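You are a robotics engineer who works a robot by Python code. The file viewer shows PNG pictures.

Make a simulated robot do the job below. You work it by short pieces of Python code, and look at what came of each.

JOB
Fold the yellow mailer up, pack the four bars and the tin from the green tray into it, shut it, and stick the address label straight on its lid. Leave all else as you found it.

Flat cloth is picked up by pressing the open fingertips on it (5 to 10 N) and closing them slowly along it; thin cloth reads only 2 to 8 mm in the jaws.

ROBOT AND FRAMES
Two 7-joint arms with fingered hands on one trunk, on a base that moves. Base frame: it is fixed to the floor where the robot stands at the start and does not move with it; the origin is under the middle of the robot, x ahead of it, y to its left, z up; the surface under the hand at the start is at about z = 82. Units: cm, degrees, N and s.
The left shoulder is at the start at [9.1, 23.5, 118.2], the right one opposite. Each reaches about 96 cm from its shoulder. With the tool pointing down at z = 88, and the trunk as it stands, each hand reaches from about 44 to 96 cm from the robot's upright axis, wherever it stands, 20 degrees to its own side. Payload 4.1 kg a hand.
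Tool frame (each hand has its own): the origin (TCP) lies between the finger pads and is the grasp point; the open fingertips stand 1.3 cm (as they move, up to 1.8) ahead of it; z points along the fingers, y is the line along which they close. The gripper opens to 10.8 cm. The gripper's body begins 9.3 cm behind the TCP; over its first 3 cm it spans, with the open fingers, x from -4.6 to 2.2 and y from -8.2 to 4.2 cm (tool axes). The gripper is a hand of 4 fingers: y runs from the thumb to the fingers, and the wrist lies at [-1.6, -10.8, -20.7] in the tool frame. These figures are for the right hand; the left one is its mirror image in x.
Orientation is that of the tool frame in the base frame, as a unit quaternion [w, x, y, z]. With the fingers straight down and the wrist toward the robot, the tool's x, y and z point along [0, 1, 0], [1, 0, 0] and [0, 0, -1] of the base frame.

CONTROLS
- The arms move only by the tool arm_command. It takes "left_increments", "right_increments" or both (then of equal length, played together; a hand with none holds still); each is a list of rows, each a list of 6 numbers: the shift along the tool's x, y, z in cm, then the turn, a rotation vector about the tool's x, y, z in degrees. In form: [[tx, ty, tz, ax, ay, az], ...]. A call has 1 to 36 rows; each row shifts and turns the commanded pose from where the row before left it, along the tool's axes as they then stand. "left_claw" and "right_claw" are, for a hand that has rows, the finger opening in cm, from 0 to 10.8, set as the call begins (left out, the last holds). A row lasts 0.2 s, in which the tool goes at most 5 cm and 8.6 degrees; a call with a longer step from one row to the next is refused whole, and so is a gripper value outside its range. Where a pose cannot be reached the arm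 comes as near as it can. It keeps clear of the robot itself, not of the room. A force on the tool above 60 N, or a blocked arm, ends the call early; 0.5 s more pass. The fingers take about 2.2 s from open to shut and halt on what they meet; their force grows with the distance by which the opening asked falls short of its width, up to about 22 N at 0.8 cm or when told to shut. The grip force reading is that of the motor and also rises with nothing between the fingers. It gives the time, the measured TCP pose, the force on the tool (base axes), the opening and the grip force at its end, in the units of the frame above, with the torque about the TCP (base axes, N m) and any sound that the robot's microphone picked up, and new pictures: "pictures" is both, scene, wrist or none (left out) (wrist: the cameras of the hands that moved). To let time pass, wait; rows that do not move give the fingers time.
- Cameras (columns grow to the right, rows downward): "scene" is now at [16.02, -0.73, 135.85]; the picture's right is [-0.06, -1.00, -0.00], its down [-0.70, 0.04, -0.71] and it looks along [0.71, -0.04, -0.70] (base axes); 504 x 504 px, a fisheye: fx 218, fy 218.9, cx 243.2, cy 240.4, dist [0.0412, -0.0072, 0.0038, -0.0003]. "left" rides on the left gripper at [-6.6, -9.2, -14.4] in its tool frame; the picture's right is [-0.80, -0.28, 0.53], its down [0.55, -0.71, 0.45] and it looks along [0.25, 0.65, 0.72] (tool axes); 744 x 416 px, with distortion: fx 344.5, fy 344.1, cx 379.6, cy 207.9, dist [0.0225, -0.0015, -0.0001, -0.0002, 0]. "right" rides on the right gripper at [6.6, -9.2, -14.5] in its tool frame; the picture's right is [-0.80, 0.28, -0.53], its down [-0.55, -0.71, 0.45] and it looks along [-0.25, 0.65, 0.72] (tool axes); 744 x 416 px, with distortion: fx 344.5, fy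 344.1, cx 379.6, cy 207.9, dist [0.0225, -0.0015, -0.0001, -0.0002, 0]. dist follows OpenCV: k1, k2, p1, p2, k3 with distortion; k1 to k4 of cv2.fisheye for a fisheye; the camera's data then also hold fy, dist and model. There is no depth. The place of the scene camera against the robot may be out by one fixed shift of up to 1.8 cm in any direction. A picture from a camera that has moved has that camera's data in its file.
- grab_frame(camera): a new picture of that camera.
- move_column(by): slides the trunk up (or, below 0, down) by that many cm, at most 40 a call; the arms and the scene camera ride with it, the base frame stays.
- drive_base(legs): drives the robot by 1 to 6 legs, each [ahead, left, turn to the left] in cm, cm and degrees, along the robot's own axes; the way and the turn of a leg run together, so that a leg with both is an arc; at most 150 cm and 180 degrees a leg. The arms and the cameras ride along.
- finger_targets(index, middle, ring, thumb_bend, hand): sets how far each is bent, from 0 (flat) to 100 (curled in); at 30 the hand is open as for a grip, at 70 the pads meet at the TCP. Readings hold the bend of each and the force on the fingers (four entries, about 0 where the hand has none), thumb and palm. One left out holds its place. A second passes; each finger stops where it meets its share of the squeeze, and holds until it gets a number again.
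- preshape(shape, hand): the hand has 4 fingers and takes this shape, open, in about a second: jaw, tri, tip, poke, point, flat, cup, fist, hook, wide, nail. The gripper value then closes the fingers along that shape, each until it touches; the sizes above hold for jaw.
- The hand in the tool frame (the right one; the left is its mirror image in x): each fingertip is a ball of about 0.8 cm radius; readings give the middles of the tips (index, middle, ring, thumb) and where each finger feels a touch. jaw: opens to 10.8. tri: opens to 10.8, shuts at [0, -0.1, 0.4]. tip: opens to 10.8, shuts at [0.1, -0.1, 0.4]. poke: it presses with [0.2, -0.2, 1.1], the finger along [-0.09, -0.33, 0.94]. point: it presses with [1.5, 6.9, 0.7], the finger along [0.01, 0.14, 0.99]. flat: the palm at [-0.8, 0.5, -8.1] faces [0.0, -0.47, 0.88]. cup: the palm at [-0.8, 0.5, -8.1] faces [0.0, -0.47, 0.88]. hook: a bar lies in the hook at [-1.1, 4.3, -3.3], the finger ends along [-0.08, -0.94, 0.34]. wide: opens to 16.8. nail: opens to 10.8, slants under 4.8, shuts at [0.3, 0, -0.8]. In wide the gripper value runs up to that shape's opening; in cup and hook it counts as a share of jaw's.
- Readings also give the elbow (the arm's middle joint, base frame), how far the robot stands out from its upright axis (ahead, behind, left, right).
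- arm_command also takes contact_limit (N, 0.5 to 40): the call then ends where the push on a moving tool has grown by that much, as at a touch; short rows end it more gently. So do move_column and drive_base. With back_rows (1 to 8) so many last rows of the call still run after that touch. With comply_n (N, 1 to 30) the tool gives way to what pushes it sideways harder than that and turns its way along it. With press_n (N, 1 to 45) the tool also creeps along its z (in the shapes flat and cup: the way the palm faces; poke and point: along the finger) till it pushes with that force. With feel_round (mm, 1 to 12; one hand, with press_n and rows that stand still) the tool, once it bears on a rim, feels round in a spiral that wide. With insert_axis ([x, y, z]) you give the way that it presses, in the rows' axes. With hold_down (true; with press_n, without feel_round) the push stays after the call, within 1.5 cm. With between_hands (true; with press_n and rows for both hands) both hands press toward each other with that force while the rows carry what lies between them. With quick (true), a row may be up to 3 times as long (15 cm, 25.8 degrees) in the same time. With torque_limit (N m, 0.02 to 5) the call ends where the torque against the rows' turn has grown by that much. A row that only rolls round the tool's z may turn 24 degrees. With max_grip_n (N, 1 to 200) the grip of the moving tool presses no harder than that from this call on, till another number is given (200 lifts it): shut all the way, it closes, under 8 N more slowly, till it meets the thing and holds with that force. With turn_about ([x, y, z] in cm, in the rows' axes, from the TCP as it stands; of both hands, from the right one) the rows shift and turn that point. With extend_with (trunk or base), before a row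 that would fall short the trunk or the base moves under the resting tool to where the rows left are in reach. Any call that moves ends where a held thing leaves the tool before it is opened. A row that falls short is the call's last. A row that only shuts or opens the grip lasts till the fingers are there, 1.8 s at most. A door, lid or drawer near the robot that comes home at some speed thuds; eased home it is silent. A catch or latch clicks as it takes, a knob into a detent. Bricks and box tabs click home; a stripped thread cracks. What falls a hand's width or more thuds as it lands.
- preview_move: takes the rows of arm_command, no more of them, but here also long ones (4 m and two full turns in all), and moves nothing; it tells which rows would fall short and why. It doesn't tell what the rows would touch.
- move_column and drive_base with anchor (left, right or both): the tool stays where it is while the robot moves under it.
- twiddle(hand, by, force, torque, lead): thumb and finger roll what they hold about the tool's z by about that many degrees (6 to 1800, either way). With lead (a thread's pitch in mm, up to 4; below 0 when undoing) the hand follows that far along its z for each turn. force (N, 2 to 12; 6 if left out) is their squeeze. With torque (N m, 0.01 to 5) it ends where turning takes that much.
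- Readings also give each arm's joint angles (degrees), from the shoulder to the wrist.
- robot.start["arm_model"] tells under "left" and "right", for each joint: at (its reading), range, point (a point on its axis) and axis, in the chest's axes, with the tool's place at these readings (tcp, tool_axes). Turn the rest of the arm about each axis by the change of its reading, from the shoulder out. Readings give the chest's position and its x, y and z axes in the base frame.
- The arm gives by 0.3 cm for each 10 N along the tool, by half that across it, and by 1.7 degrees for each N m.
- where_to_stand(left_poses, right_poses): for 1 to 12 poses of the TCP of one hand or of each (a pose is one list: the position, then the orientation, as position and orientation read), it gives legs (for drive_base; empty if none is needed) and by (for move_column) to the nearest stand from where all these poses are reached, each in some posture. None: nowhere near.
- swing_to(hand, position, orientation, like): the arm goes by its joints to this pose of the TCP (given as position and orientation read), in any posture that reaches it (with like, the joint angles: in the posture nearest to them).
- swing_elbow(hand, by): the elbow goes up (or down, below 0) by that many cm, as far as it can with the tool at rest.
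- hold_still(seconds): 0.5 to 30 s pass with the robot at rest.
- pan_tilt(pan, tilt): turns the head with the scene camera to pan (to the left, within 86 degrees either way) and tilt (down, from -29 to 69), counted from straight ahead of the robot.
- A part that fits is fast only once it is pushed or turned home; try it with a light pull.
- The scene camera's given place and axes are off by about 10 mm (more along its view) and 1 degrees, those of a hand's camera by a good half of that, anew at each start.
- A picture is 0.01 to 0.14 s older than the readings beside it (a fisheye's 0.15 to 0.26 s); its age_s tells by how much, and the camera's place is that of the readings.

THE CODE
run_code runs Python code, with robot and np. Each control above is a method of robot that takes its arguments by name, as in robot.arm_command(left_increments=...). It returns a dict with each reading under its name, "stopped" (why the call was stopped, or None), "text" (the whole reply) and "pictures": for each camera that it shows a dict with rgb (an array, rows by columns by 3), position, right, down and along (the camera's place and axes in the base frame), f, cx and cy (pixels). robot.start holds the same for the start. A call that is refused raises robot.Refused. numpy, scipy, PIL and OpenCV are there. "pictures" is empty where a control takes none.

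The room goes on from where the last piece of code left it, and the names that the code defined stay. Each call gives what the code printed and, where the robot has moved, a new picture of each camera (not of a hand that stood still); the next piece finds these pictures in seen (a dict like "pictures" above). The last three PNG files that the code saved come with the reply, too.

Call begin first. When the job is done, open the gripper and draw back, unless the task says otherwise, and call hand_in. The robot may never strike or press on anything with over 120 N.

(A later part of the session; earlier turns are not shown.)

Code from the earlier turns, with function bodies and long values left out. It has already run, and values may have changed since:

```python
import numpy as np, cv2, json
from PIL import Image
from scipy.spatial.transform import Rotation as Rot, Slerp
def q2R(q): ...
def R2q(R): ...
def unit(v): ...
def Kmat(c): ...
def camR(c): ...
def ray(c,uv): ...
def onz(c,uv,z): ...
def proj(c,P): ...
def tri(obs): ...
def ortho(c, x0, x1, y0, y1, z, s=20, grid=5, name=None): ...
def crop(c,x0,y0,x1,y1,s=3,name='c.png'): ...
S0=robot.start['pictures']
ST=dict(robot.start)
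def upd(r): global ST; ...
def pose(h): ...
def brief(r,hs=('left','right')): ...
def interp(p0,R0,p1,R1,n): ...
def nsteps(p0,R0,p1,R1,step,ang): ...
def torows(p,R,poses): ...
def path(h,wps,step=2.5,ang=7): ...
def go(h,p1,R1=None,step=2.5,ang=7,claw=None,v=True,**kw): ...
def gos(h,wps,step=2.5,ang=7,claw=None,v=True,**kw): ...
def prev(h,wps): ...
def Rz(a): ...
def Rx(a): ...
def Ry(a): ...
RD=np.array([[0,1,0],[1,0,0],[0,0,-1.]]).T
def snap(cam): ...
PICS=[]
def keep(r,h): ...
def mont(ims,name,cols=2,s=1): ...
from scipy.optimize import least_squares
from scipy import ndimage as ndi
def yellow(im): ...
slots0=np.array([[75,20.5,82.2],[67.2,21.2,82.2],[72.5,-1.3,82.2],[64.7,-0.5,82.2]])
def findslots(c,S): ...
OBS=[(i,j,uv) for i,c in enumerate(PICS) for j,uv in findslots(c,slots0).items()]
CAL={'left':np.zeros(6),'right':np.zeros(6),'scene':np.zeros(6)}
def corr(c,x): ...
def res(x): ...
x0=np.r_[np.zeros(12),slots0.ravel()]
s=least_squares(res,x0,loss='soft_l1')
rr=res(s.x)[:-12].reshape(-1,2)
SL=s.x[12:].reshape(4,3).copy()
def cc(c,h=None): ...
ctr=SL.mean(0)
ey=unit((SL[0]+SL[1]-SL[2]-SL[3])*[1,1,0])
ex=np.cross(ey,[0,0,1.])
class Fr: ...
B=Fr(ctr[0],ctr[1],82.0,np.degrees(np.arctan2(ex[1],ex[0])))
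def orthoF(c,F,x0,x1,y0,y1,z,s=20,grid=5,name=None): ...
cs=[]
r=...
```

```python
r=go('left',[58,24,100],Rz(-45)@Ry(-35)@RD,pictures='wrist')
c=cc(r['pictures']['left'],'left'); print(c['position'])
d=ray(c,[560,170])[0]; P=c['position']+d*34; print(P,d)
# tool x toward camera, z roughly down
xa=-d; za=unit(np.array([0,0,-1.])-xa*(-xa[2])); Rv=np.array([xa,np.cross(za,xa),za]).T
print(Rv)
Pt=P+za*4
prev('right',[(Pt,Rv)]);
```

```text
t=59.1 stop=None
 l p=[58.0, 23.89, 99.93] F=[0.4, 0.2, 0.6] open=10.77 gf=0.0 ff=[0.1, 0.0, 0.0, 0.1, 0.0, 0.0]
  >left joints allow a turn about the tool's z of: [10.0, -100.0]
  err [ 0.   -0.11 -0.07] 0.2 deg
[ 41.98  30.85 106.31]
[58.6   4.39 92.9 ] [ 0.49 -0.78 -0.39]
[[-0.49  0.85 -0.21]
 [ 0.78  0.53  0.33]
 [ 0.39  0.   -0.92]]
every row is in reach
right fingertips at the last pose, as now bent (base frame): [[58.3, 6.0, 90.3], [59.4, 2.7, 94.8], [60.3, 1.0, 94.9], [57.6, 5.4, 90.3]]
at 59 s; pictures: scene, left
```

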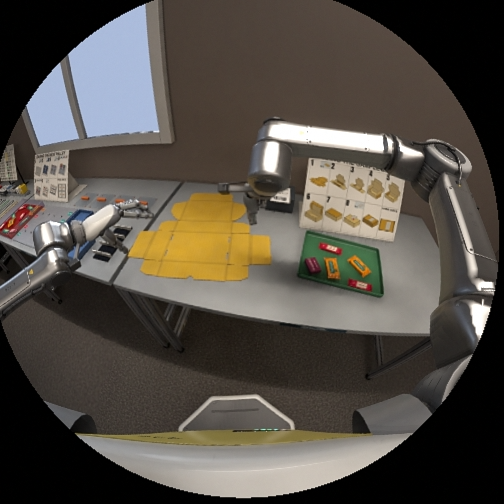

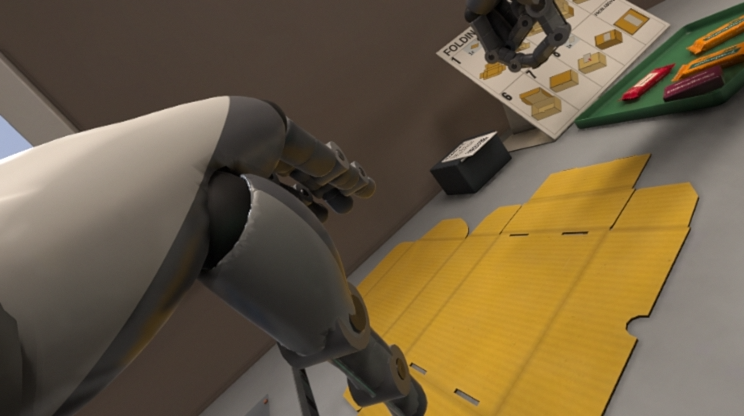

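```python
r=go('right',Pt,Rv)
def sideview(c,h='right',s=22,xpl=0):
    p,R=pose(h)
    # plane coords: up=-z tool, left=+y tool
    F=np.array([-R[:,2],R[:,1],R[:,0]]).T
    d=dict(c); d['position']=(np.array(c['position'])-p)@F
    for k in('right','down','along'): d[k]=np.array(c[k])@F
    return ortho(d,-3,17,-12,12,xpl,s=s,grid=2)
ims=[];SH={}
def rec(nm,r):
    SH[nm]=(np.array(r['right_fingertips']),r['right_bend']); print(nm,r['right_opening'],r['right_fingertips'],r['right_bend'])
    o=sideview(cc(snap('left'),'left')); cv2.putText(o,nm,(200,40),0,0.8,(255,255,255),2); ims.append(o)
for sh,ws in [('nail',[0,2,4.5]),('poke',[None]),('point',[None]),('jaw',[10.8,5,0]),('wide',[16.8,14]),('flat',[None]),('hook',[None])]:
    r=upd(robot.preshape(shape=sh,hand='right'))
    for w in ws:
        if w is not None: r=upd(robot.arm_command(right_increments=[[0]*6]*3,right_claw=w))
        rec(sh+str(w),r)
mont(ims,'a.png',cols=4)
```

```text
t=61.2 stop=None
 r p=[57.93, 5.64, 89.36] F=[-0.5, -0.5, -0.3] open=0.02 gf=21.9 ff=[0.1, 0.0, 0.1, 0.0, 0.1, 0.0]
  >right joints allow a turn about the tool's z of: [360.0, -10.0]
  err [ 0.17 -0.08  0.14] 0.3 deg
nail0 0.03 [[0.41, 0.28, -0.74], [-0.99, -0.4, -5.58], [-2.65, -0.84, -6.42], [0.21, -0.7, -1.04]] [75.0, 96.0, 98.0, 30.0]
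nail2 2.12 [[0.25, 1.79, -0.82], [-0.92, -0.42, -5.08], [-2.74, -0.81, -5.97], [-0.05, -1.82, -0.87]] [71.0, 93.0, 95.0, 30.0]
nail4.5 4.37 [[0.01, 3.05, -0.7], [-0.92, -0.42, -5.08], [-2.74, -0.81, -5.97], [-0.08, -3.08, -0.84]] [60.0, 93.0, 95.0, 28.0]
pokeNone 0.0 [[0.19, 0.71, 0.54], [-0.98, -0.37, -4.59], [-2.66, -0.82, -5.37], [0.75, 0.03, -4.23]] [66.0, 90.0, 92.0, 100.0]
pointNone 0.0 [[1.5, 6.79, 0.03], [-0.94, -0.88, -5.41], [-2.76, -1.07, -6.2], [1.05, 3.75, -3.09]] [27.0, 96.0, 96.0, 96.0]
jaw10.8 10.35 [[0.78, 5.58, 0.48], [-1.03, 6.2, 0.38], [-2.79, 6.23, 0.02], [-0.7, -6.03, 0.24]] [32.0, 30.0, 30.0, 33.0]
jaw5 4.97 [[0.8, 3.27, 0.45], [-0.96, 3.21, 0.42], [-2.68, 3.23, 0.02], [-0.2, -3.34, 0.27]] [51.0, 52.0, 52.0, 51.0]
jaw0 0.0 [[0.74, 0.46, 0.49], [-1.02, 0.15, 0.33], [-2.79, 0.33, 0.12], [0.19, -0.41, 0.11]] [70.0, 72.0, 71.0, 72.0]
wide16.8 16.59 [[0.99, 9.13, -1.89], [-1.02, 9.16, -1.85], [-2.82, 9.22, -2.27], [-1.0, -9.02, -1.56]] [12.0, 14.0, 10.0, 0.0]
wide14 14.05 [[0.78, 7.64, -0.58], [-1.02, 7.8, -0.61], [-2.8, 7.76, -0.97], [-0.85, -7.72, -0.58]] [23.0, 22.0, 21.0, 0.0]
flatNone 10.38 [[1.26, 10.14, -2.53], [-1.12, 11.23, -1.94], [-3.45, 10.5, -2.51], [1.31, 4.87, -2.54]] [1.0, 2.0, 2.0, 30.0]
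hookNone 4.0 [[0.98, 5.41, -1.18], [-1.12, 4.2, -0.98], [-3.06, 3.78, -1.44], [1.31, 4.87, -2.54]] [40.0, 50.0, 52.0, 74.0]
at 84 s; pictures: scene, right
```

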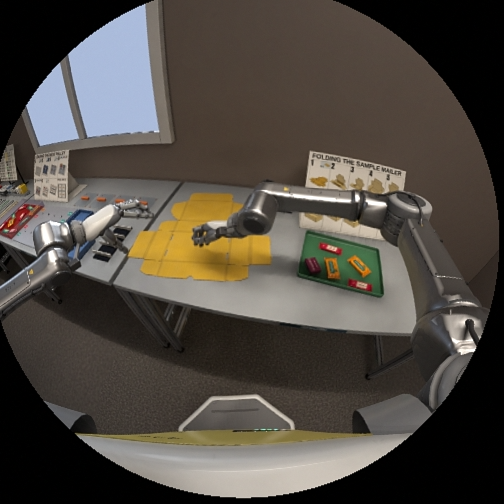

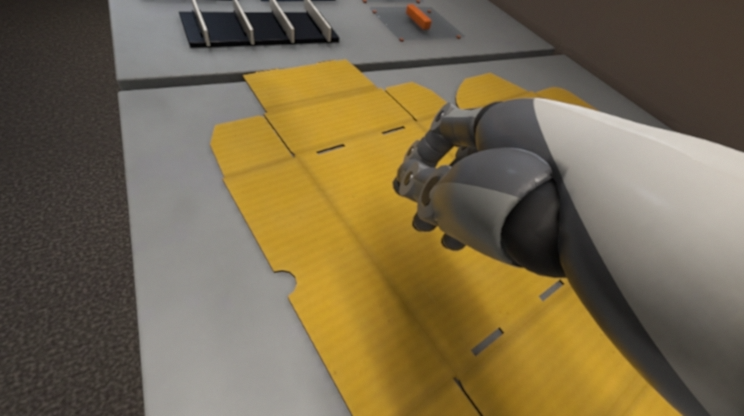

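```python
mont(ims[:6],'a.png',cols=3); mont(ims[6:],'b.png',cols=3)
import os; print(os.getcwd())
```

```text
/workdir/runs/start0
at 84 s; pictures: a.png, b.png
```

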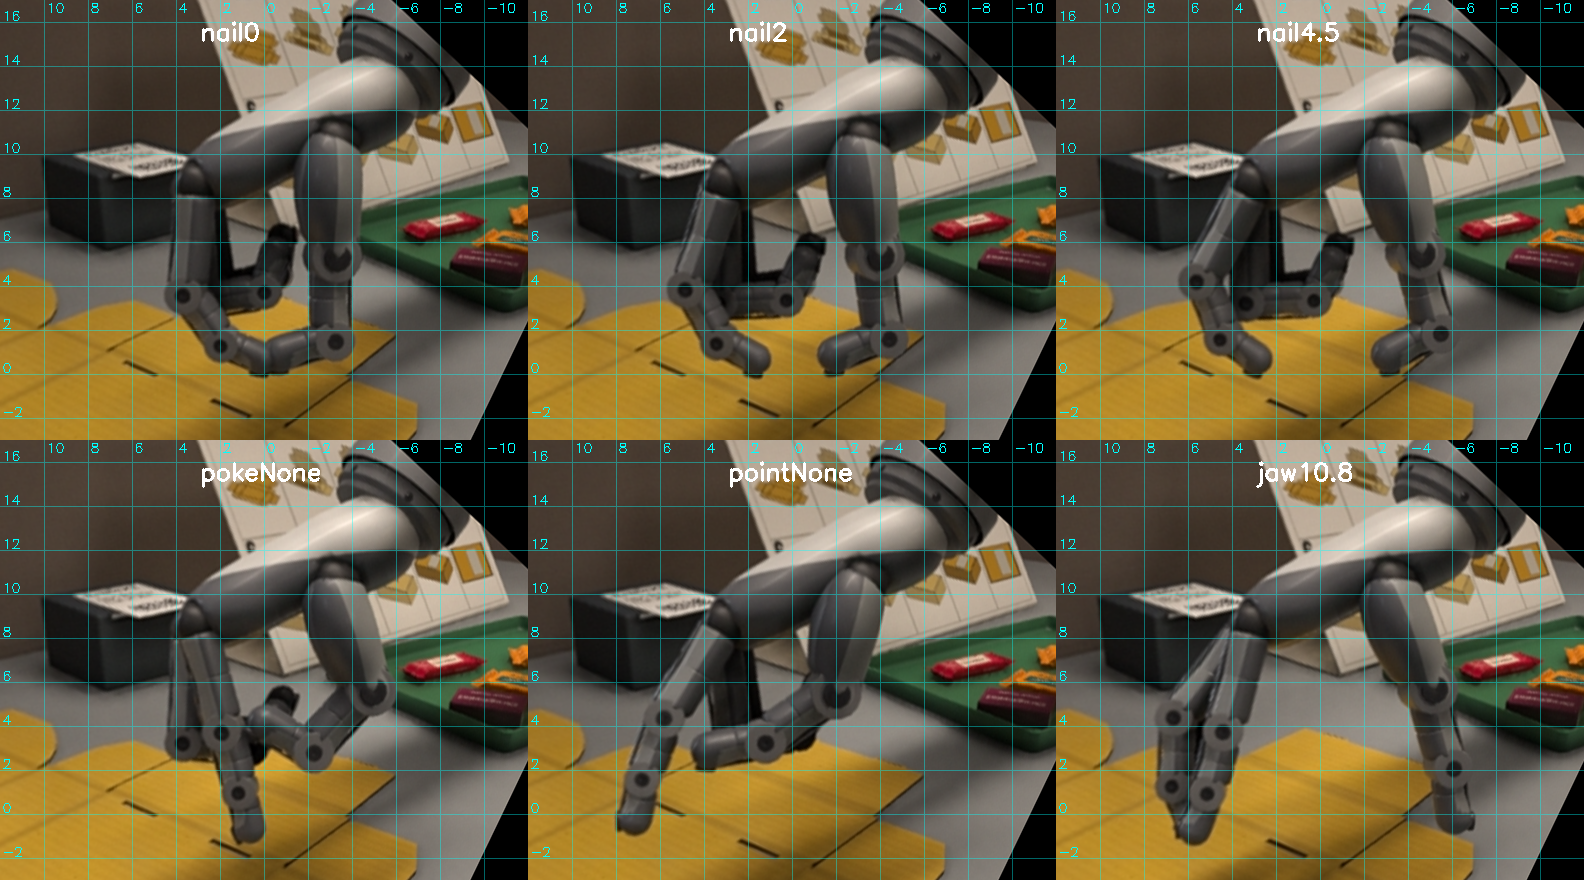

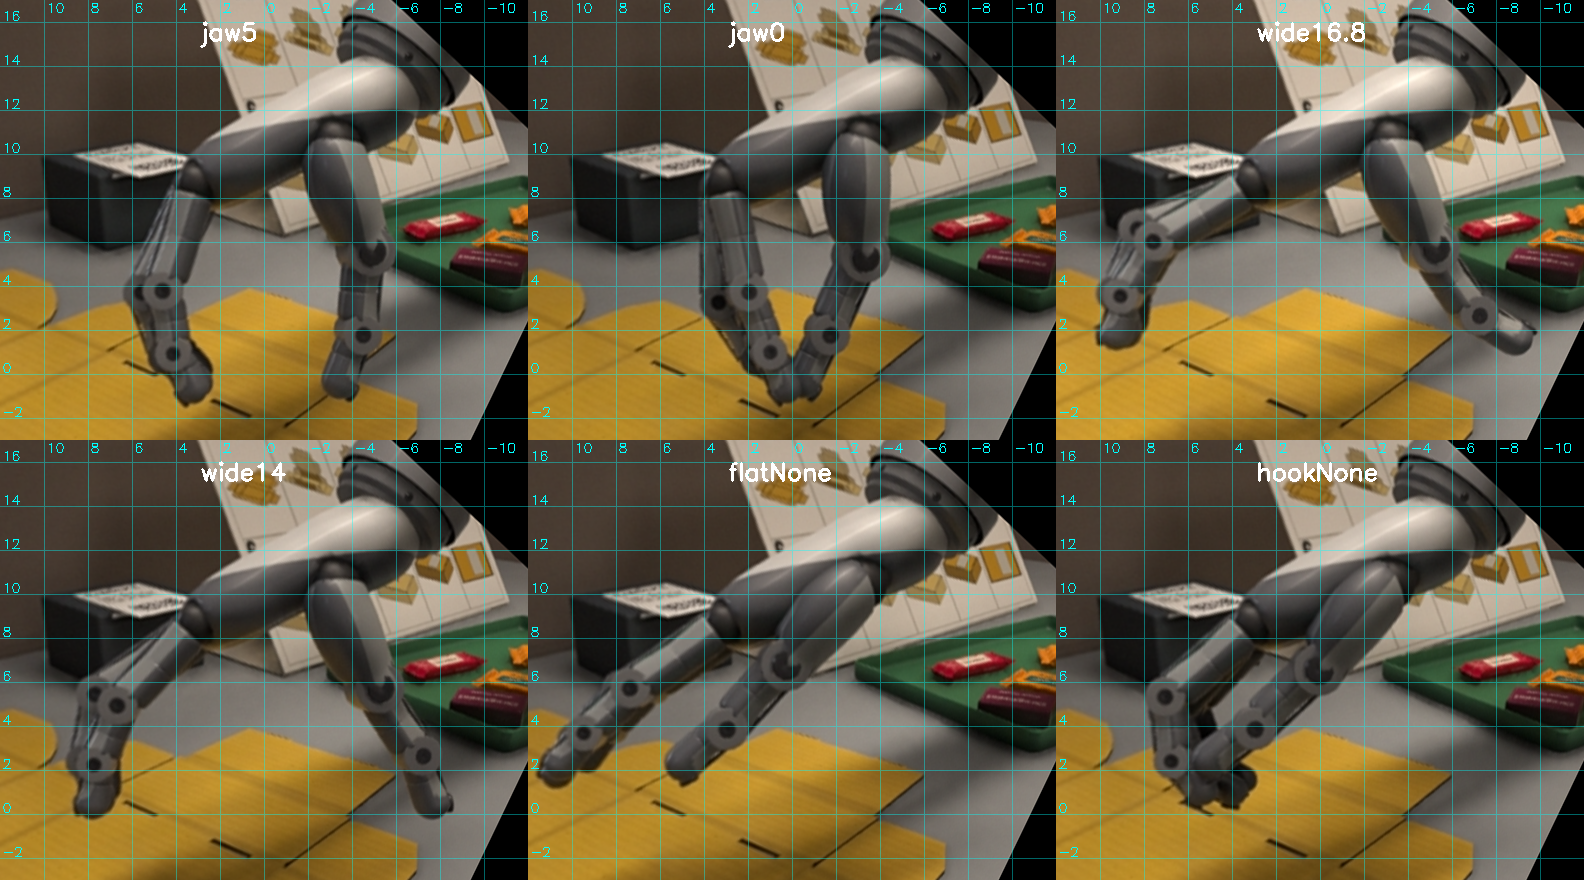

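```python
r=upd(robot.preshape(shape='jaw',hand='right'))
r=go('right',[55,-18,104],Rz(0)@Ry(5)@RD)
r=go('left',[55,20,104],Rz(-10)@Ry(5)@RD)
r=upd(robot.drive_base(legs=[[4,15,-6.3]])); brief(r); print(r['robot x, y, heading'],r['stands out'])
r=upd(robot.pan_tilt(pan=0,tilt=44))
```

```text
t=88.4 stop=None
 r p=[54.98, -18.04, 104.12] F=[-0.4, 0.7, -0.8] open=10.45 gf=0.1 ff=[0.1, 0.1, 0.1, 0.0, 0.1, 0.1]
  >right joints allow a turn about the tool's z of: [320.0, -40.0]
  err [-0.02 -0.04  0.12] 0.7 deg
t=91.0 stop=None
 l p=[54.94, 20.13, 103.8] F=[-0.4, 0.1, 0.1] open=10.77 gf=0.1 ff=[0.0, 0.0, 0.0, 0.1, 0.0, 0.1]
  >left joints allow a turn about the tool's z of: [230.0, -100.0]
  err [-0.06  0.13 -0.2 ] 0.3 deg
t=92.8 stop=None
 l p=[61.66, 28.74, 103.79] F=[-0.3, 0.1, -0.4] open=10.77 gf=0.0 ff=[0.1, 0.0, 0.0, 0.0, 0.0, 0.1]
 r p=[57.55, -9.19, 103.92] F=[0.9, -0.9, 0.3] open=10.45 gf=0.1 ff=[0.0, 0.1, 0.0, 0.0, 0.0, 0.0]
[4.79, 14.76, -6.1] [63.8, 28.9, 60.6, 57.7]
at 94 s; pictures: scene, right, left
```

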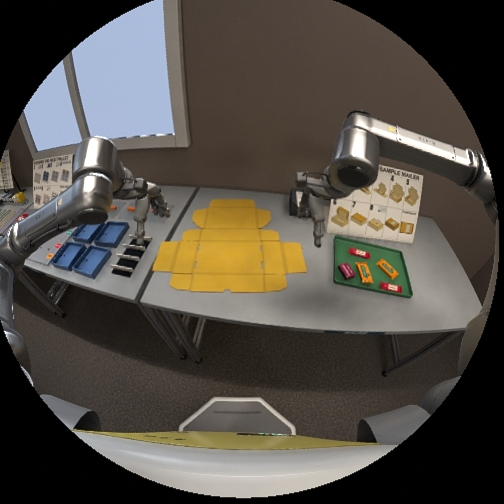

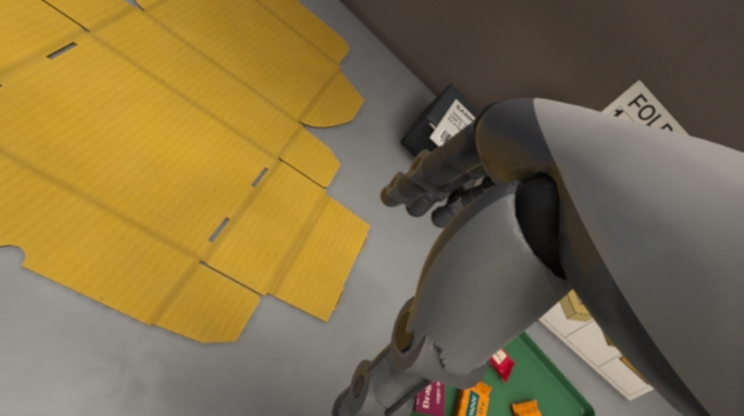

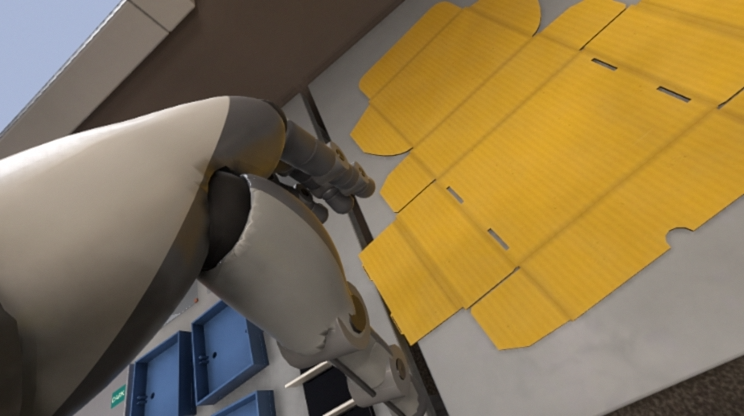

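```python
SLB=np.array([[3.92,10.97,.25],[-3.92,10.97,.25],[3.92,-10.97,.25],[-3.92,-10.97,.25]])
def fitB(cs,B0,v=True):
    obs=[(c,j,uv) for c in cs for j,uv in findslots(c,B0.w(SLB)).items()]
    def f(x):
        F=Fr(x[0],x[1],B0.o[2],x[2]); return np.concatenate([proj(c,F.w(SLB[j]))[0]-uv for c,j,uv in obs])
    s=least_squares(f,[B0.o[0],B0.o[1],B0.a],loss='soft_l1')
    F=Fr(s.x[0],s.x[1],B0.o[2],s.x[2])
    if v: print(F,len(obs),'obs',f(s.x))
    return F
cl=cc(seen['left'],'left');cr=cc(seen['right'],'right')
print(B); B=fitB([cl,cr],B)
def T(R=np.eye(3),t=(0,0,0)):
    M=np.eye(4);M[:3,:3]=R;M[:3,3]=t;return M
def hinge(pt,axis,ang):
    R=Rot.from_rotvec(np.radians(ang)*unit(axis)).as_matrix(); pt=np.array(pt,float); return T(R,pt-R@pt)
def ap(M,P): P=np.array(P,float); return P@M[:3,:3].T+M[:3,3]
ZH=0.25
def panels(A):
    g=lambda k:A.get(k,0.)
    P={};M={}
    P['floor']=[(-7.45,-11.6),(-7.45,11.6),(7.45,11.6),(7.45,-11.6)];M['floor']=T()
    P['F']=[(-7.45,-11.3),(-14.2,-11.3),(-14.2,-1.05),(-13.1,0),(-14.2,1.05),(-14.2,11.3),(-7.45,11.3)];M['F']=hinge((-7.45,0,ZH),(0,1,0),g('F'))
    P['K']=[(7.45,-11.3),(14.35,-11.3),(14.35,11.3),(7.45,11.3)];M['K']=hinge((7.45,0,ZH),(0,-1,0),g('K'))
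    P['D']=[(14.35,-10.5),(28.7,-10.5),(28.7,10.5),(14.35,10.5)];M['D']=M['K']@hinge((14.35,0,ZH),(0,-1,0),g('D'))
    P['T']=[(28.7,-10),(33.5,-10),(34.6,-9.5),(35,-8.4),(35,8.4),(34.6,9.5),(33.5,10),(28.7,10)];M['T']=M['D']@hinge((28.7,0,ZH),(0,-1,0),g('T'))
    for n,s in(('L',1),('R',-1)):
        P['eF'+n]=[(-7.7,s*11.3),(-7.7,s*18.0),(-8,s*18.3),(-12.35,s*18.3),(-13.65,s*15.8),(-14,s*11.3)];M['eF'+n]=M['F']@hinge((0,s*11.3,ZH),(s,0,0),g('eF'+n))
        P['eK'+n]=[(7.8,s*11.3),(7.8,s*18.0),(8.1,s*18.3),(12.55,s*18.3),(13.8,s*15.8),(14.1,s*11.3)];M['eK'+n]=M['K']@hinge((0,s*11.3,ZH),(s,0,0),g('eK'+n))
        P['S'+n]=[(-7.55,s*11.6),(-7.55,s*18.5),(7.55,s*18.5),(7.55,s*11.6)];M['S'+n]=hinge((0,s*11.6,ZH),(s,0,0),g('S'+n))
        Mm=M['S'+n]@hinge((0,s*18.5,ZH),(s,0,0),g('I'+n)/2)
        P['I'+n]=[(-7.15,s*19.1),(-6.85,s*25.8),(6.85,s*25.8),(7.15,s*19.1)];M['I'+n]=Mm@hinge((0,s*19.1,ZH),(s,0,0),g('I'+n)/2)
        P['W'+n]=[(14.5,s*10.5),(14.9,s*12),(16.2,s*13.6),(18.3,s*15.1),(20.7,s*16.4),(26.05,s*16.4),(27.9,s*10.5)];M['W'+n]=M['D']@hinge((0,s*10.5,ZH),(s,0,0),g('W'+n))
    return {k:ap(M[k],np.c_[np.array(P[k]),np.full(len(P[k]),ZH)]) for k in P},M
def overlay(c,F,A,s=2,box=None,col=(0,0,255),only=None):
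    im=cv2.resize(c['rgb'],None,fx=s,fy=s,interpolation=cv2.INTER_CUBIC)
    for k,P in panels(A)[0].items():
        if only and k not in only: continue
        Q=F.w(P);Q=np.r_[Q,Q[:1]]
        L=np.concatenate([np.linspace(Q[i],Q[i+1],8) for i in range(len(Q)-1)])
        uv=(proj(c,L)+0.5)*s-0.5
        for a,b in zip(uv[:-1],uv[1:]):
            if max(np.abs(a).max(),np.abs(b).max())<4000: cv2.line(im,tuple(int(x*16) for x in a),tuple(int(x*16) for x in b),col,1,cv2.LINE_AA,4)
    if box: im=im[box[1]*s:box[3]*s,box[0]*s:box[2]*s]
    return im
def save(im,n): Image.fromarray(im).save(n)
A={}
save(overlay(cl,B,A),'a.png'); save(overlay(seen['scene'],B,A,s=8,box=(140,185,320,305)),'b.png')
```

```text
Fr(69.44,9.93,82.00,-6.38)
Fr(69.55,9.92,82.00,-6.24) 7 obs [-0.29 -0.13 -0.23 -0.22 -0.62  0.03 -0.81 -0.15 -0.14  1.73 -0.11  1.   -0.06  0.98]
at 94 s; pictures: a.png, b.png
```

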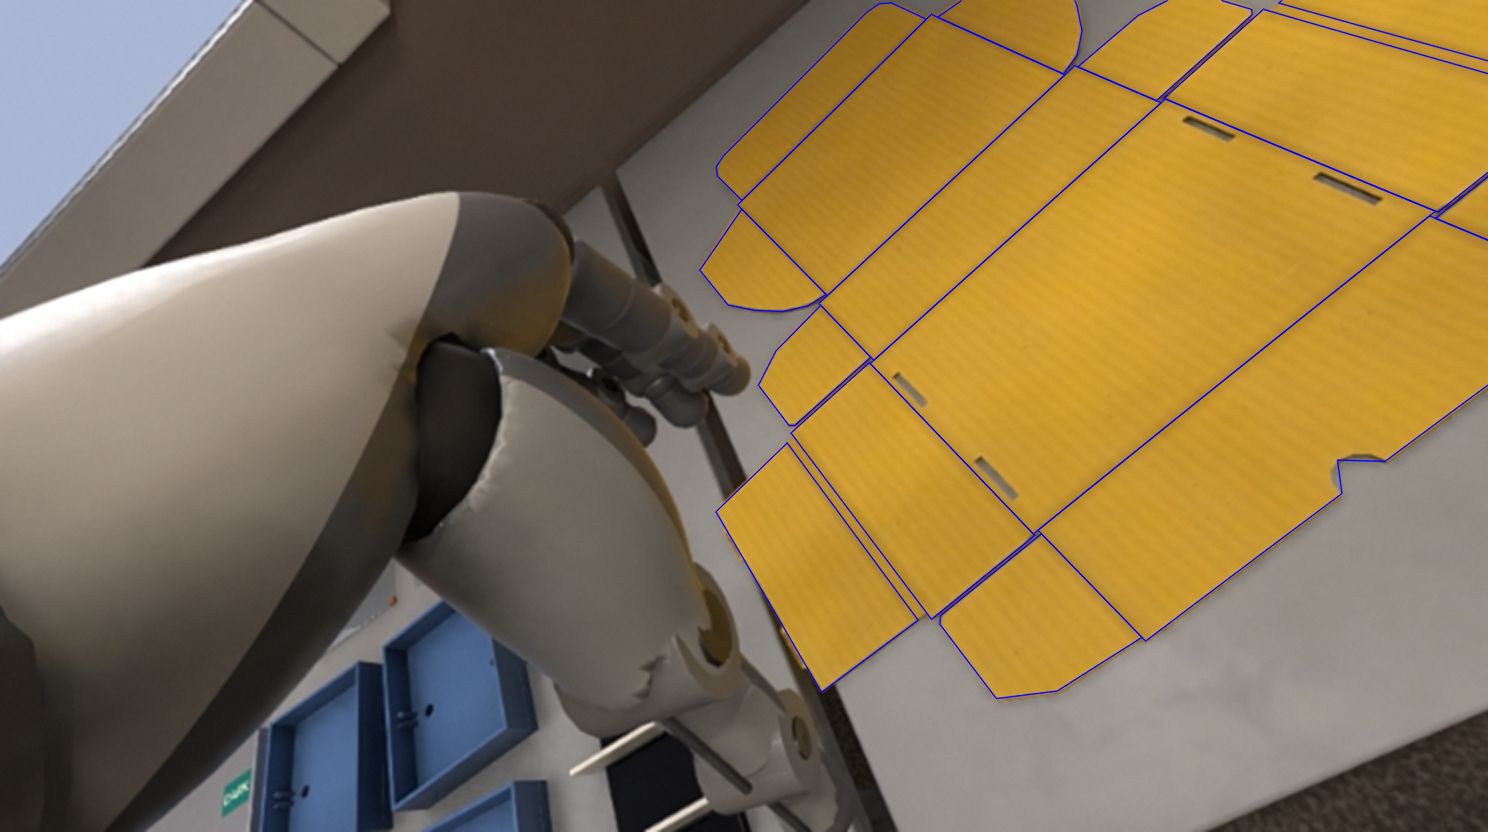

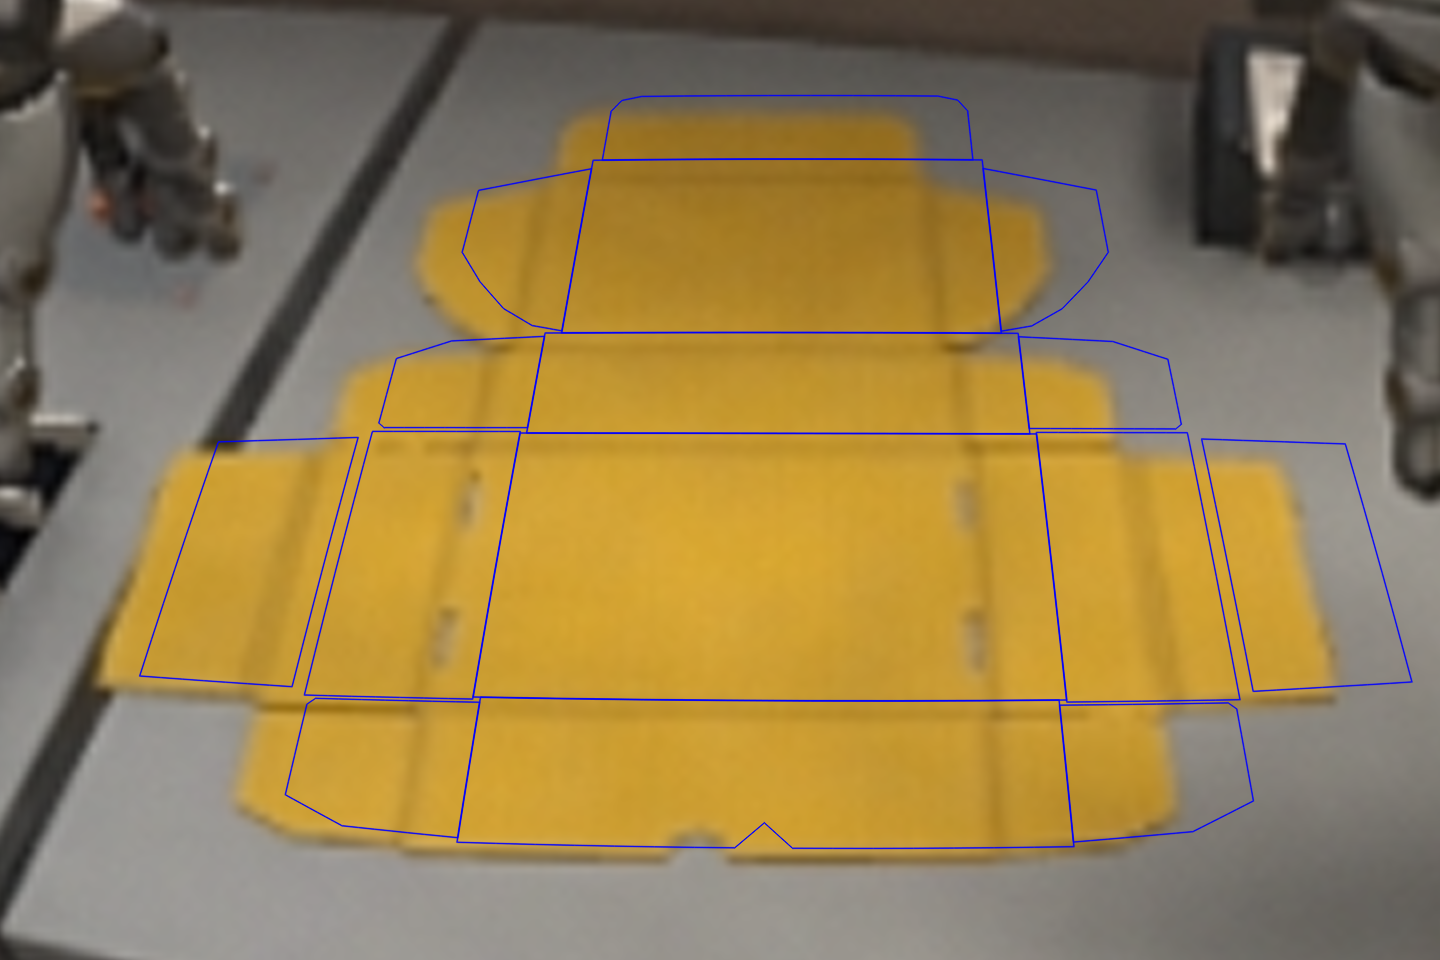

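```python
pts=[((3.92,10.97),(468,500)),((-3.92,10.97),(445,638)),((3.92,-10.97),(964,503)),((-3.92,-10.97),(972,641)),((-6.85,25.8),(98,683)),((6.85,25.8),(178,454)),((-6.85,-25.8),(1337,697)),((6.85,-25.8),(1281,461)),((-14.2,0),(697,857)),((26.05,16.4),(432,208)),((26.05,-16.4),(1040,210)),((35,0),(738,115)),((-12.35,18.3),(234,803)),((-12.35,-18.3),(1178,818))]
sc=seen['scene']
Pw=B.w([(a[0],a[1],ZH) for a,b in pts]); U=np.array([((b[0]+.5)/8-.5+140,(b[1]+.5)/8-.5+185) for a,b in pts])
s=least_squares(lambda x:np.r_[(proj(corr(sc,x),Pw)-U).ravel()/0.4,x[:3]/1.5,x[3:]/1.0],np.zeros(6)); CAL['scene']=s.x; print(s.x,np.abs(proj(corr(sc,s.x),Pw)-U).max())
def tips(h):
    p,R=pose(h); return np.array(ST[h+'_fingertips'])@R.T+p
def still(h,claw=None,n=1,**kw):
    a={h+'_increments':[[0]*6]*n}
    if claw is not None:a[h+'_claw']=claw
    return upd(robot.arm_command(**a,**kw))
def TR(yaw=0,pitch=0,roll=0,F=None):
    # yaw about vertical (rel. box), pitch>0: fingers swing toward +y_tool (forward), roll about the hand's forward axis
    F=F or B
    return F.R@Rz(yaw)@Ry(-pitch)@Rx(roll)@RD
r=upd(robot.preshape(shape='nail',hand='right')); r=still('right',3.5,2); print(r['right_fingertips'],r['right_bend'])
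r=upd(robot.finger_targets(index=5,hand='right')); print(r['right_fingertips'],r['right_bend'])
r=go('right',B.w([-14,-6,6]),TR(0))
print(B.l(tips('right')))
```

```text
[ 1.74 -0.63 -1.63  0.08  0.67 -0.24] 0.6476812231969689
[[0.1, 2.51, -0.83], [-0.95, -0.44, -5.14], [-2.64, -0.71, -5.97], [-0.06, -2.59, -0.92]] [64.0, 93.0, 95.0, 29.0]
[[0.95, 5.36, -0.17], [-0.95, -0.44, -5.14], [-2.64, -0.71, -5.97], [-0.11, -2.53, -0.89]] [39.0, 93.0, 95.0, 34.0]
t=101.8 stop=None
 r p=[55.16, 5.44, 87.95] F=[0.0, 0.4, -0.3] open=10.94 gf=0.0 ff=[0.1, 0.0, 0.0, 0.1, 0.0, 0.1]
  >right joints allow a turn about the tool's z of: [280.0, -60.0]
  err [ 0.18 -0.03 -0.05] 0.3 deg
[[ -4.05  -4.89   7.98]
 [-14.28  -6.96  11.09]
 [-14.56  -8.65  11.92]
 [-16.35  -6.12   6.83]]
at 102 s; pictures: scene, right
```

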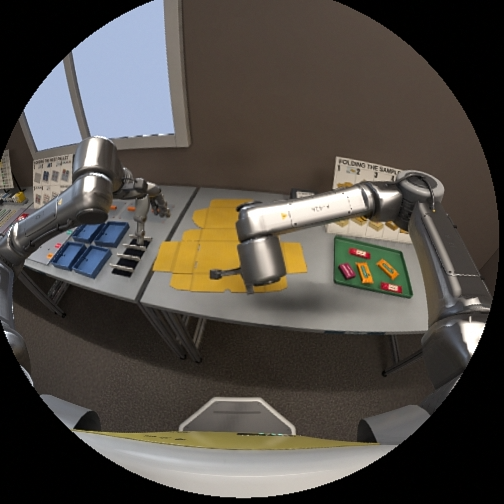

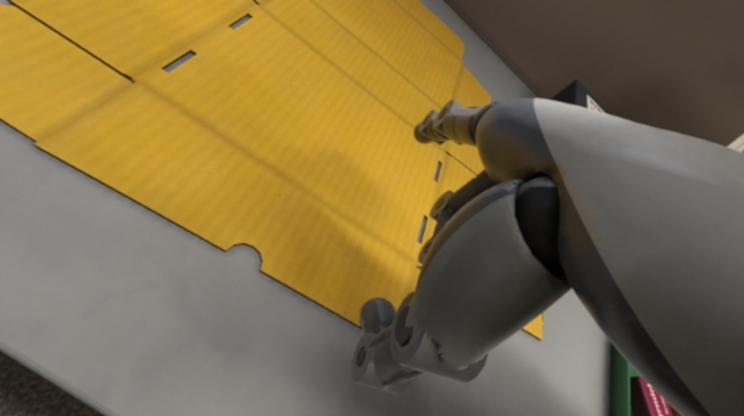

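```python
r=go('right',B.w([-14,-6,1.5]),TR(0),v=False)
r=go('right',B.w([-14,-6,-0.5]),TR(0),step=0.15,contact_limit=2.5)
print(B.l(tips('right')),B.l(pose('right')[0])); print(r['text'])
r=upd(robot.preshape(shape='jaw',hand='left'))
prev('left',[(B.w([0,14,12]),TR(-50)),(B.w([1,7,1.5]),TR(-50))]);
```

```text
t=105.7 stop=stopped in row 13 (right hand): the force on the tool changed by as much as was asked; the commanded pose now lies on the row's line, as far along as the tool got
 r p=[55.18, 5.55, 82.13] F=[0.0, 0.3, 1.6] open=10.95 gf=0.2 ff=[0.1, 0.0, 0.0, 0.1, 1.3, 0.0]
  >right joints allow a turn about the tool's z of: [290.0, -60.0]
  >stopped in row 13 (right hand): the force on the tool changed by as much as was asked; the commanded pose now lies on the row's line, as far along as the tool got
  err [0.2  0.08 0.63] 0.6 deg
[[ -4.03  -4.69   2.05]
 [-14.21  -6.85   5.27]
 [-14.46  -8.54   6.11]
 [-16.4   -6.04   1.09]] [-13.81  -5.9    0.13]
time_s: 105.7
left_position: [61.64, 28.64, 103.85]
left_orientation: [-0.033, 0.798, 0.601, -0.028]
left_wrist_force: [0.3, 0.3, -0.3]
left_moment: [-0.06, 0.01, -0.04]
left_opening: 10.77
left_gripper_force: 0.0
left_shape: jaw
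left_bend: [30.0, 30.0, 30.0, 30.0]
left_finger forces: [0.0, 0.0, 0.0, 0.1, 0.0, 0.1]
left_fingertips: [[-0.86, 6.07, 0.33], [1.03, 6.17, 0.43], [2.72, 6.31, 0.01], [0.68, -6.11, 0.24]]
left_joint angles: [56.9, 63.8, -39.6, 137.6, 64.4, -94.4, 67.5]
left_elbow: [43.88, 63.24, 113.3]
right_position: [55.18, 5.55, 82.13]
right_orientation: [-0.002, 0.742, 0.67, -0.003]
right_wrist_force: [0.0, 0.3, 1.6]
right_moment: [-0.02, 0.04, -0.01]
right_opening: 10.95
right_gripper_force: 0.2
right_shape: fingers
right_bend: [6.0, 93.0, 95.0, 37.0]
right_finger forces: [0.1, 0.0, 0.0, 0.1, 1.3, 0.0]
right_fingertips: [[1.14, 9.78, -1.99], [-0.95, -0.44, -5.14], [-2.64, -0.71, -5.97], [-0.12, -2.6, -0.94]]
right_touch: [-, -, -, [0.38, -2.24, 0.1]]
right_joint angles: [79.7, 38.1, -88.2, 117.5, -138.3, 82.2, -76.6]
right_elbow: [46.31, -26.08, 116.04]
right joints allow a turn about the tool's z of: [290.0, -60.0]
trunk travel left (down, up): [-67.6, 26.4]
robot x, y, heading: [4.79, 14.74, -6.2]
stands out: [63.7, 28.9, 60.6, 42.4]
chest position: [5.32, 14.49, 116.78]
chest axes: [[0.9942, -0.1073, -0.004], [0.1073, 0.9942, -0.0009], [0.0041, 0.0004, 1.0]]
head pan, tilt: [0.1, 44.0]
stopped in row 13 (right hand): the force on the tool changed by as much as was asked; the commanded pose now lies on the row's line, as far along as the tool got
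every row is in reach
left fingertips at the last pose, as now bent (base frame): [[73.9, 11.2, 83.1], [75.5, 12.2, 83.1], [77.0, 13.2, 83.5], [68.4, 22.2, 83.3]]
at 107 s; pictures: scene, right
```

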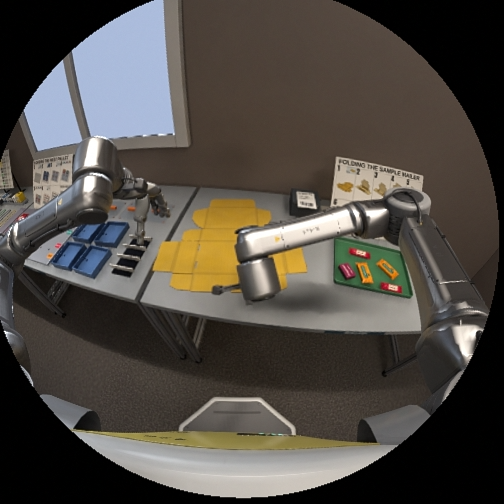

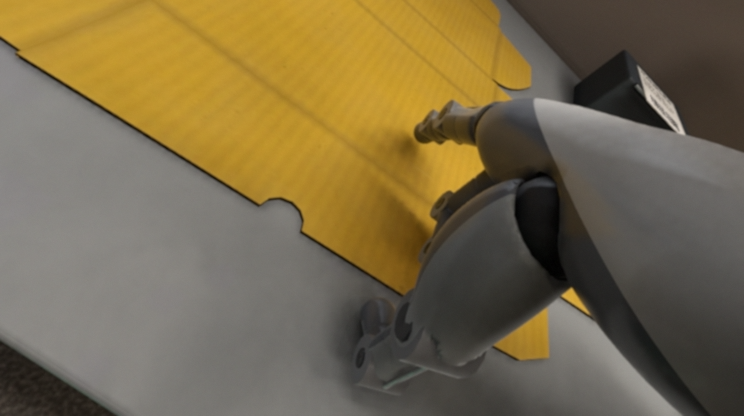

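```python
r=go('left',B.w([3,12,12]),TR(-50),claw=2.0)
r=go('left',B.w([3,7,2.5]),TR(-50),v=False)
r=go('left',B.w([3,7,0.8]),TR(-50),step=0.2,contact_limit=3)
r=still('left',n=4,press_n=10,hold_down=True); brief(r); print(B.l(tips('left')),r.get('left_touch'))
```

```text
t=108.6 stop=None
 l p=[74.05, 21.49, 94.15] F=[-0.7, 0.0, 0.5] open=2.05 gf=0.0 ff=[0.0, 0.1, 0.1, 0.0, 0.1, 0.0]
  >left joints allow a turn about the tool's z of: [170.0, -190.0]
  err [ 0.21 -0.03  0.15] 0.3 deg
t=111.9 stop=stopped in row 6 (left hand): the force on the tool changed by as much as was asked; the commanded pose now lies on the row's line, as far along as the tool got
 l p=[73.17, 16.63, 83.61] F=[-0.3, 0.2, 0.6] open=2.24 gf=0.1 ff=[0.1, 0.0, 0.0, 0.0, 0.4, 0.0]
  >left joints allow a turn about the tool's z of: [170.0, -100.0]
  >stopped in row 6 (left hand): the force on the tool changed by as much as was asked; the commanded pose now lies on the row's line, as far along as the tool got
  err [-0.12  0.08  0.81] 0.4 deg
t=113.2 stop=None
 l p=[73.14, 16.68, 83.56] F=[-1.6, 2.9, 10.0] open=1.86 gf=0.1 ff=[0.1, 0.0, 0.1, 0.1, 10.5, 0.0]
 r p=[54.99, 5.57, 82.06] F=[-0.3, 0.1, 1.8] open=10.91 gf=0.6 ff=[0.0, 0.0, 0.0, 0.0, 0.9, 0.0]
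  >left joints allow a turn about the tool's z of: [170.0, -100.0]
[[3.08 5.5  1.18]
 [4.56 6.55 1.2 ]
 [6.12 7.46 1.57]
 [1.79 8.33 1.31]] [None, None, None, [-0.35, -1.92, 1.29]]
at 113 s; pictures: scene, left
```

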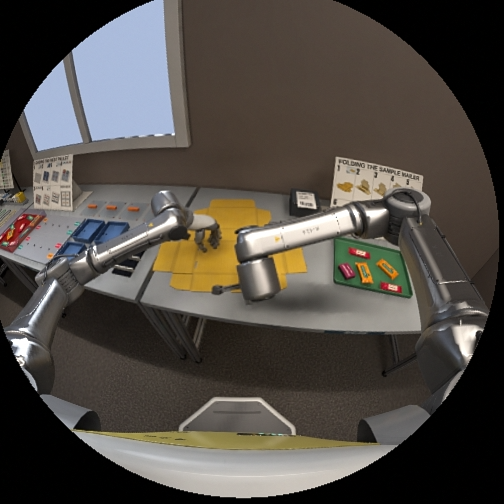

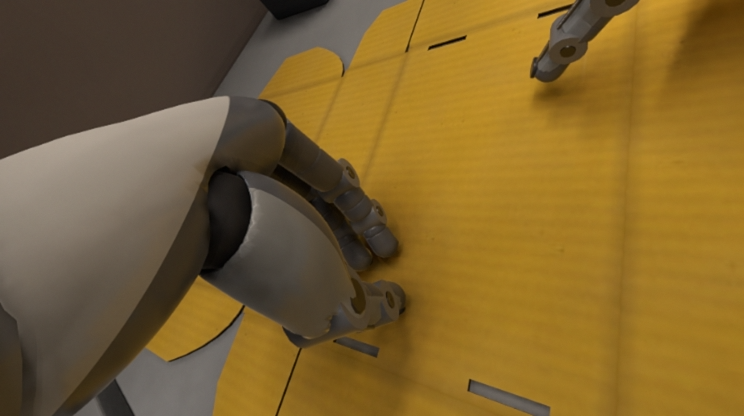

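```python
def rel(h,d,n=1,**kw):
    p,R=pose(h); d=B.R@np.array(d,float); row=list(R.T@d/n)+[0,0,0]
    return upd(robot.arm_command(**{h+'_increments':[[float(x) for x in row]]*n},**kw))
def show(h,r=None,idx=None):
    p,R=pose(h); t=ST.get(h+'_touch')
    tt=[None if x is None else np.round(B.l(p+R@np.array(x)),2).tolist() for x in t] if (t and r is not None and h+'_touch' in r) else None
    print(h[0],'tcp',B.l(p),'F',np.array(ST[h+'_wrist_force'])@B.R,'ff',ST[h+'_finger forces'],'tip',B.l(tips(h))[idx] if idx is not None else '', 'touch',tt, (r or {}).get('stopped') or '')
    if r is not None:
        for line in r['text'].split('\n'):
            if any(w in line for w in('sound','heard','reach','click','thud')): print('   >>',line[:250])
r=rel('right',[1.5,0,0],3,press_n=2); show('right',r,3)
for i in range(5):
    r=rel('right',[0.3,0,0],2,press_n=2); show('right',r,3)
    if np.linalg.norm(r['right_wrist_force'][:2])>6: break
```

```text
r tcp [-12.43  -5.87  -0.02] F [-0.83 -1.6   1.8 ] ff [0.0, 0.0, 0.1, 0.0, 2.0, 0.0] tip [-15.04  -6.     0.86] touch [None, None, None, [-14.77, -5.39, -0.02]] 
r tcp [-12.26  -5.82   0.24] F [-1.55  0.33  3.  ] ff [0.0, 0.0, 0.0, 0.1, 2.5, 0.1] tip [-15.01  -5.93   1.18] touch [None, None, None, [-14.57, -5.59, 0.25]] 
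r tcp [-11.96  -5.81   0.2 ] F [-3.33  0.14  3.  ] ff [0.1, 0.1, 0.0, 0.0, 4.6, 0.1] tip [-14.81  -5.93   1.04] touch [None, None, None, [-14.35, -6.04, 0.22]] 
r tcp [-11.65  -5.89   0.13] F [-4.25 -0.67  3.1 ] ff [0.0, 0.0, 0.0, 0.1, 6.3, 0.0] tip [-14.53  -6.05   0.95] touch [None, None, None, [-14.26, -6.2, 0.2]] 
r tcp [-11.24  -5.92   0.09] F [-5.24 -0.87  3.  ] ff [0.1, 0.0, 0.0, 0.0, 6.1, 0.0] tip [-14.48  -6.12   0.95] touch [None, None, None, [-14.15, -6.26, 0.09]] 
r tcp [-11.14  -5.9    0.27] F [-4.62 -1.01  3.1 ] ff [0.0, 0.0, 0.0, 0.0, 6.5, 0.1] tip [-14.38  -6.1    1.13] touch [None, None, None, [-13.93, -6.34, 0.31]]
at 118 s; pictures: scene, right, left
```

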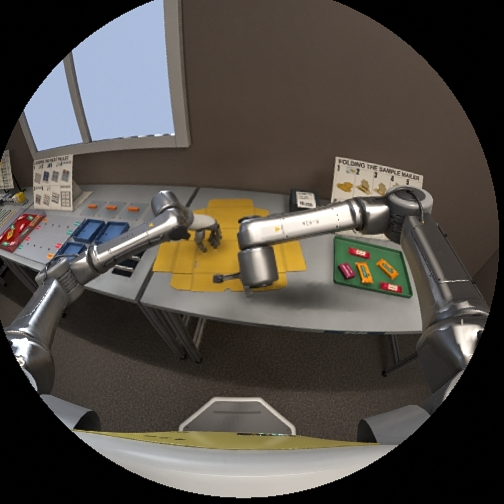

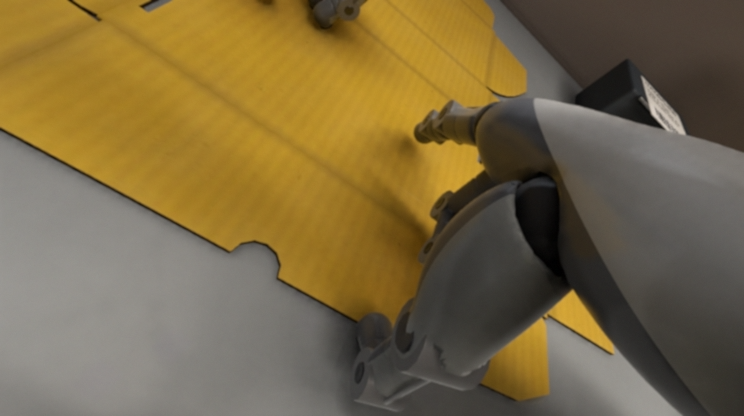

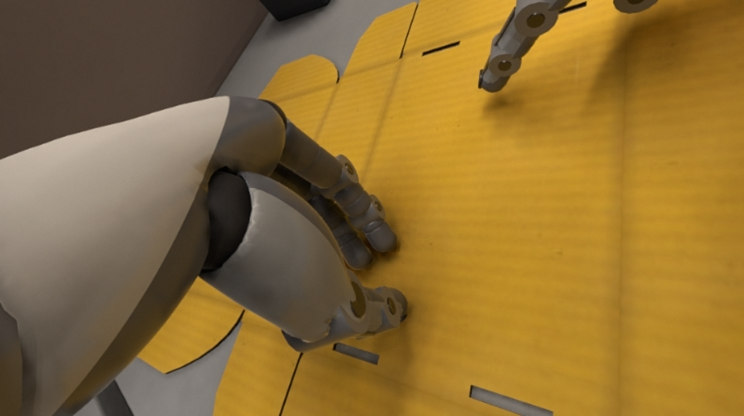

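```python
c0=snap('right')
for i in range(3):
    r=rel('right',[0.0,0,0.4],2); show('right',r,3)
c1=snap('right'); c2=snap('left')
a=cv2.resize(c0['rgb'][200:416,200:560],None,fx=2.5,fy=2.5,interpolation=cv2.INTER_CUBIC);b=cv2.resize(c1['rgb'][200:416,200:560],None,fx=2.5,fy=2.5,interpolation=cv2.INTER_CUBIC)
mont([a,b],'a.png')
```

```text
r tcp [-10.88  -5.87   0.64] F [ 0.45  0.45 -0.3 ] ff [0.0, 0.0, 0.1, 0.1, 0.1, 0.1] tip [-13.54  -5.96   1.56] touch None 
r tcp [-10.84  -5.74   1.01] F [ 0.24 -0.38  0.1 ] ff [0.0, 0.0, 0.0, 0.0, 0.0, 0.1] tip [-13.5   -5.83   1.93] touch None 
r tcp [-10.9   -5.92   1.47] F [ 0.09  0.11 -0.3 ] ff [0.0, 0.1, 0.1, 0.0, 0.1, 0.1] tip [-13.43  -6.07   2.39] touch None
at 121 s; pictures: scene, right, a.png
```

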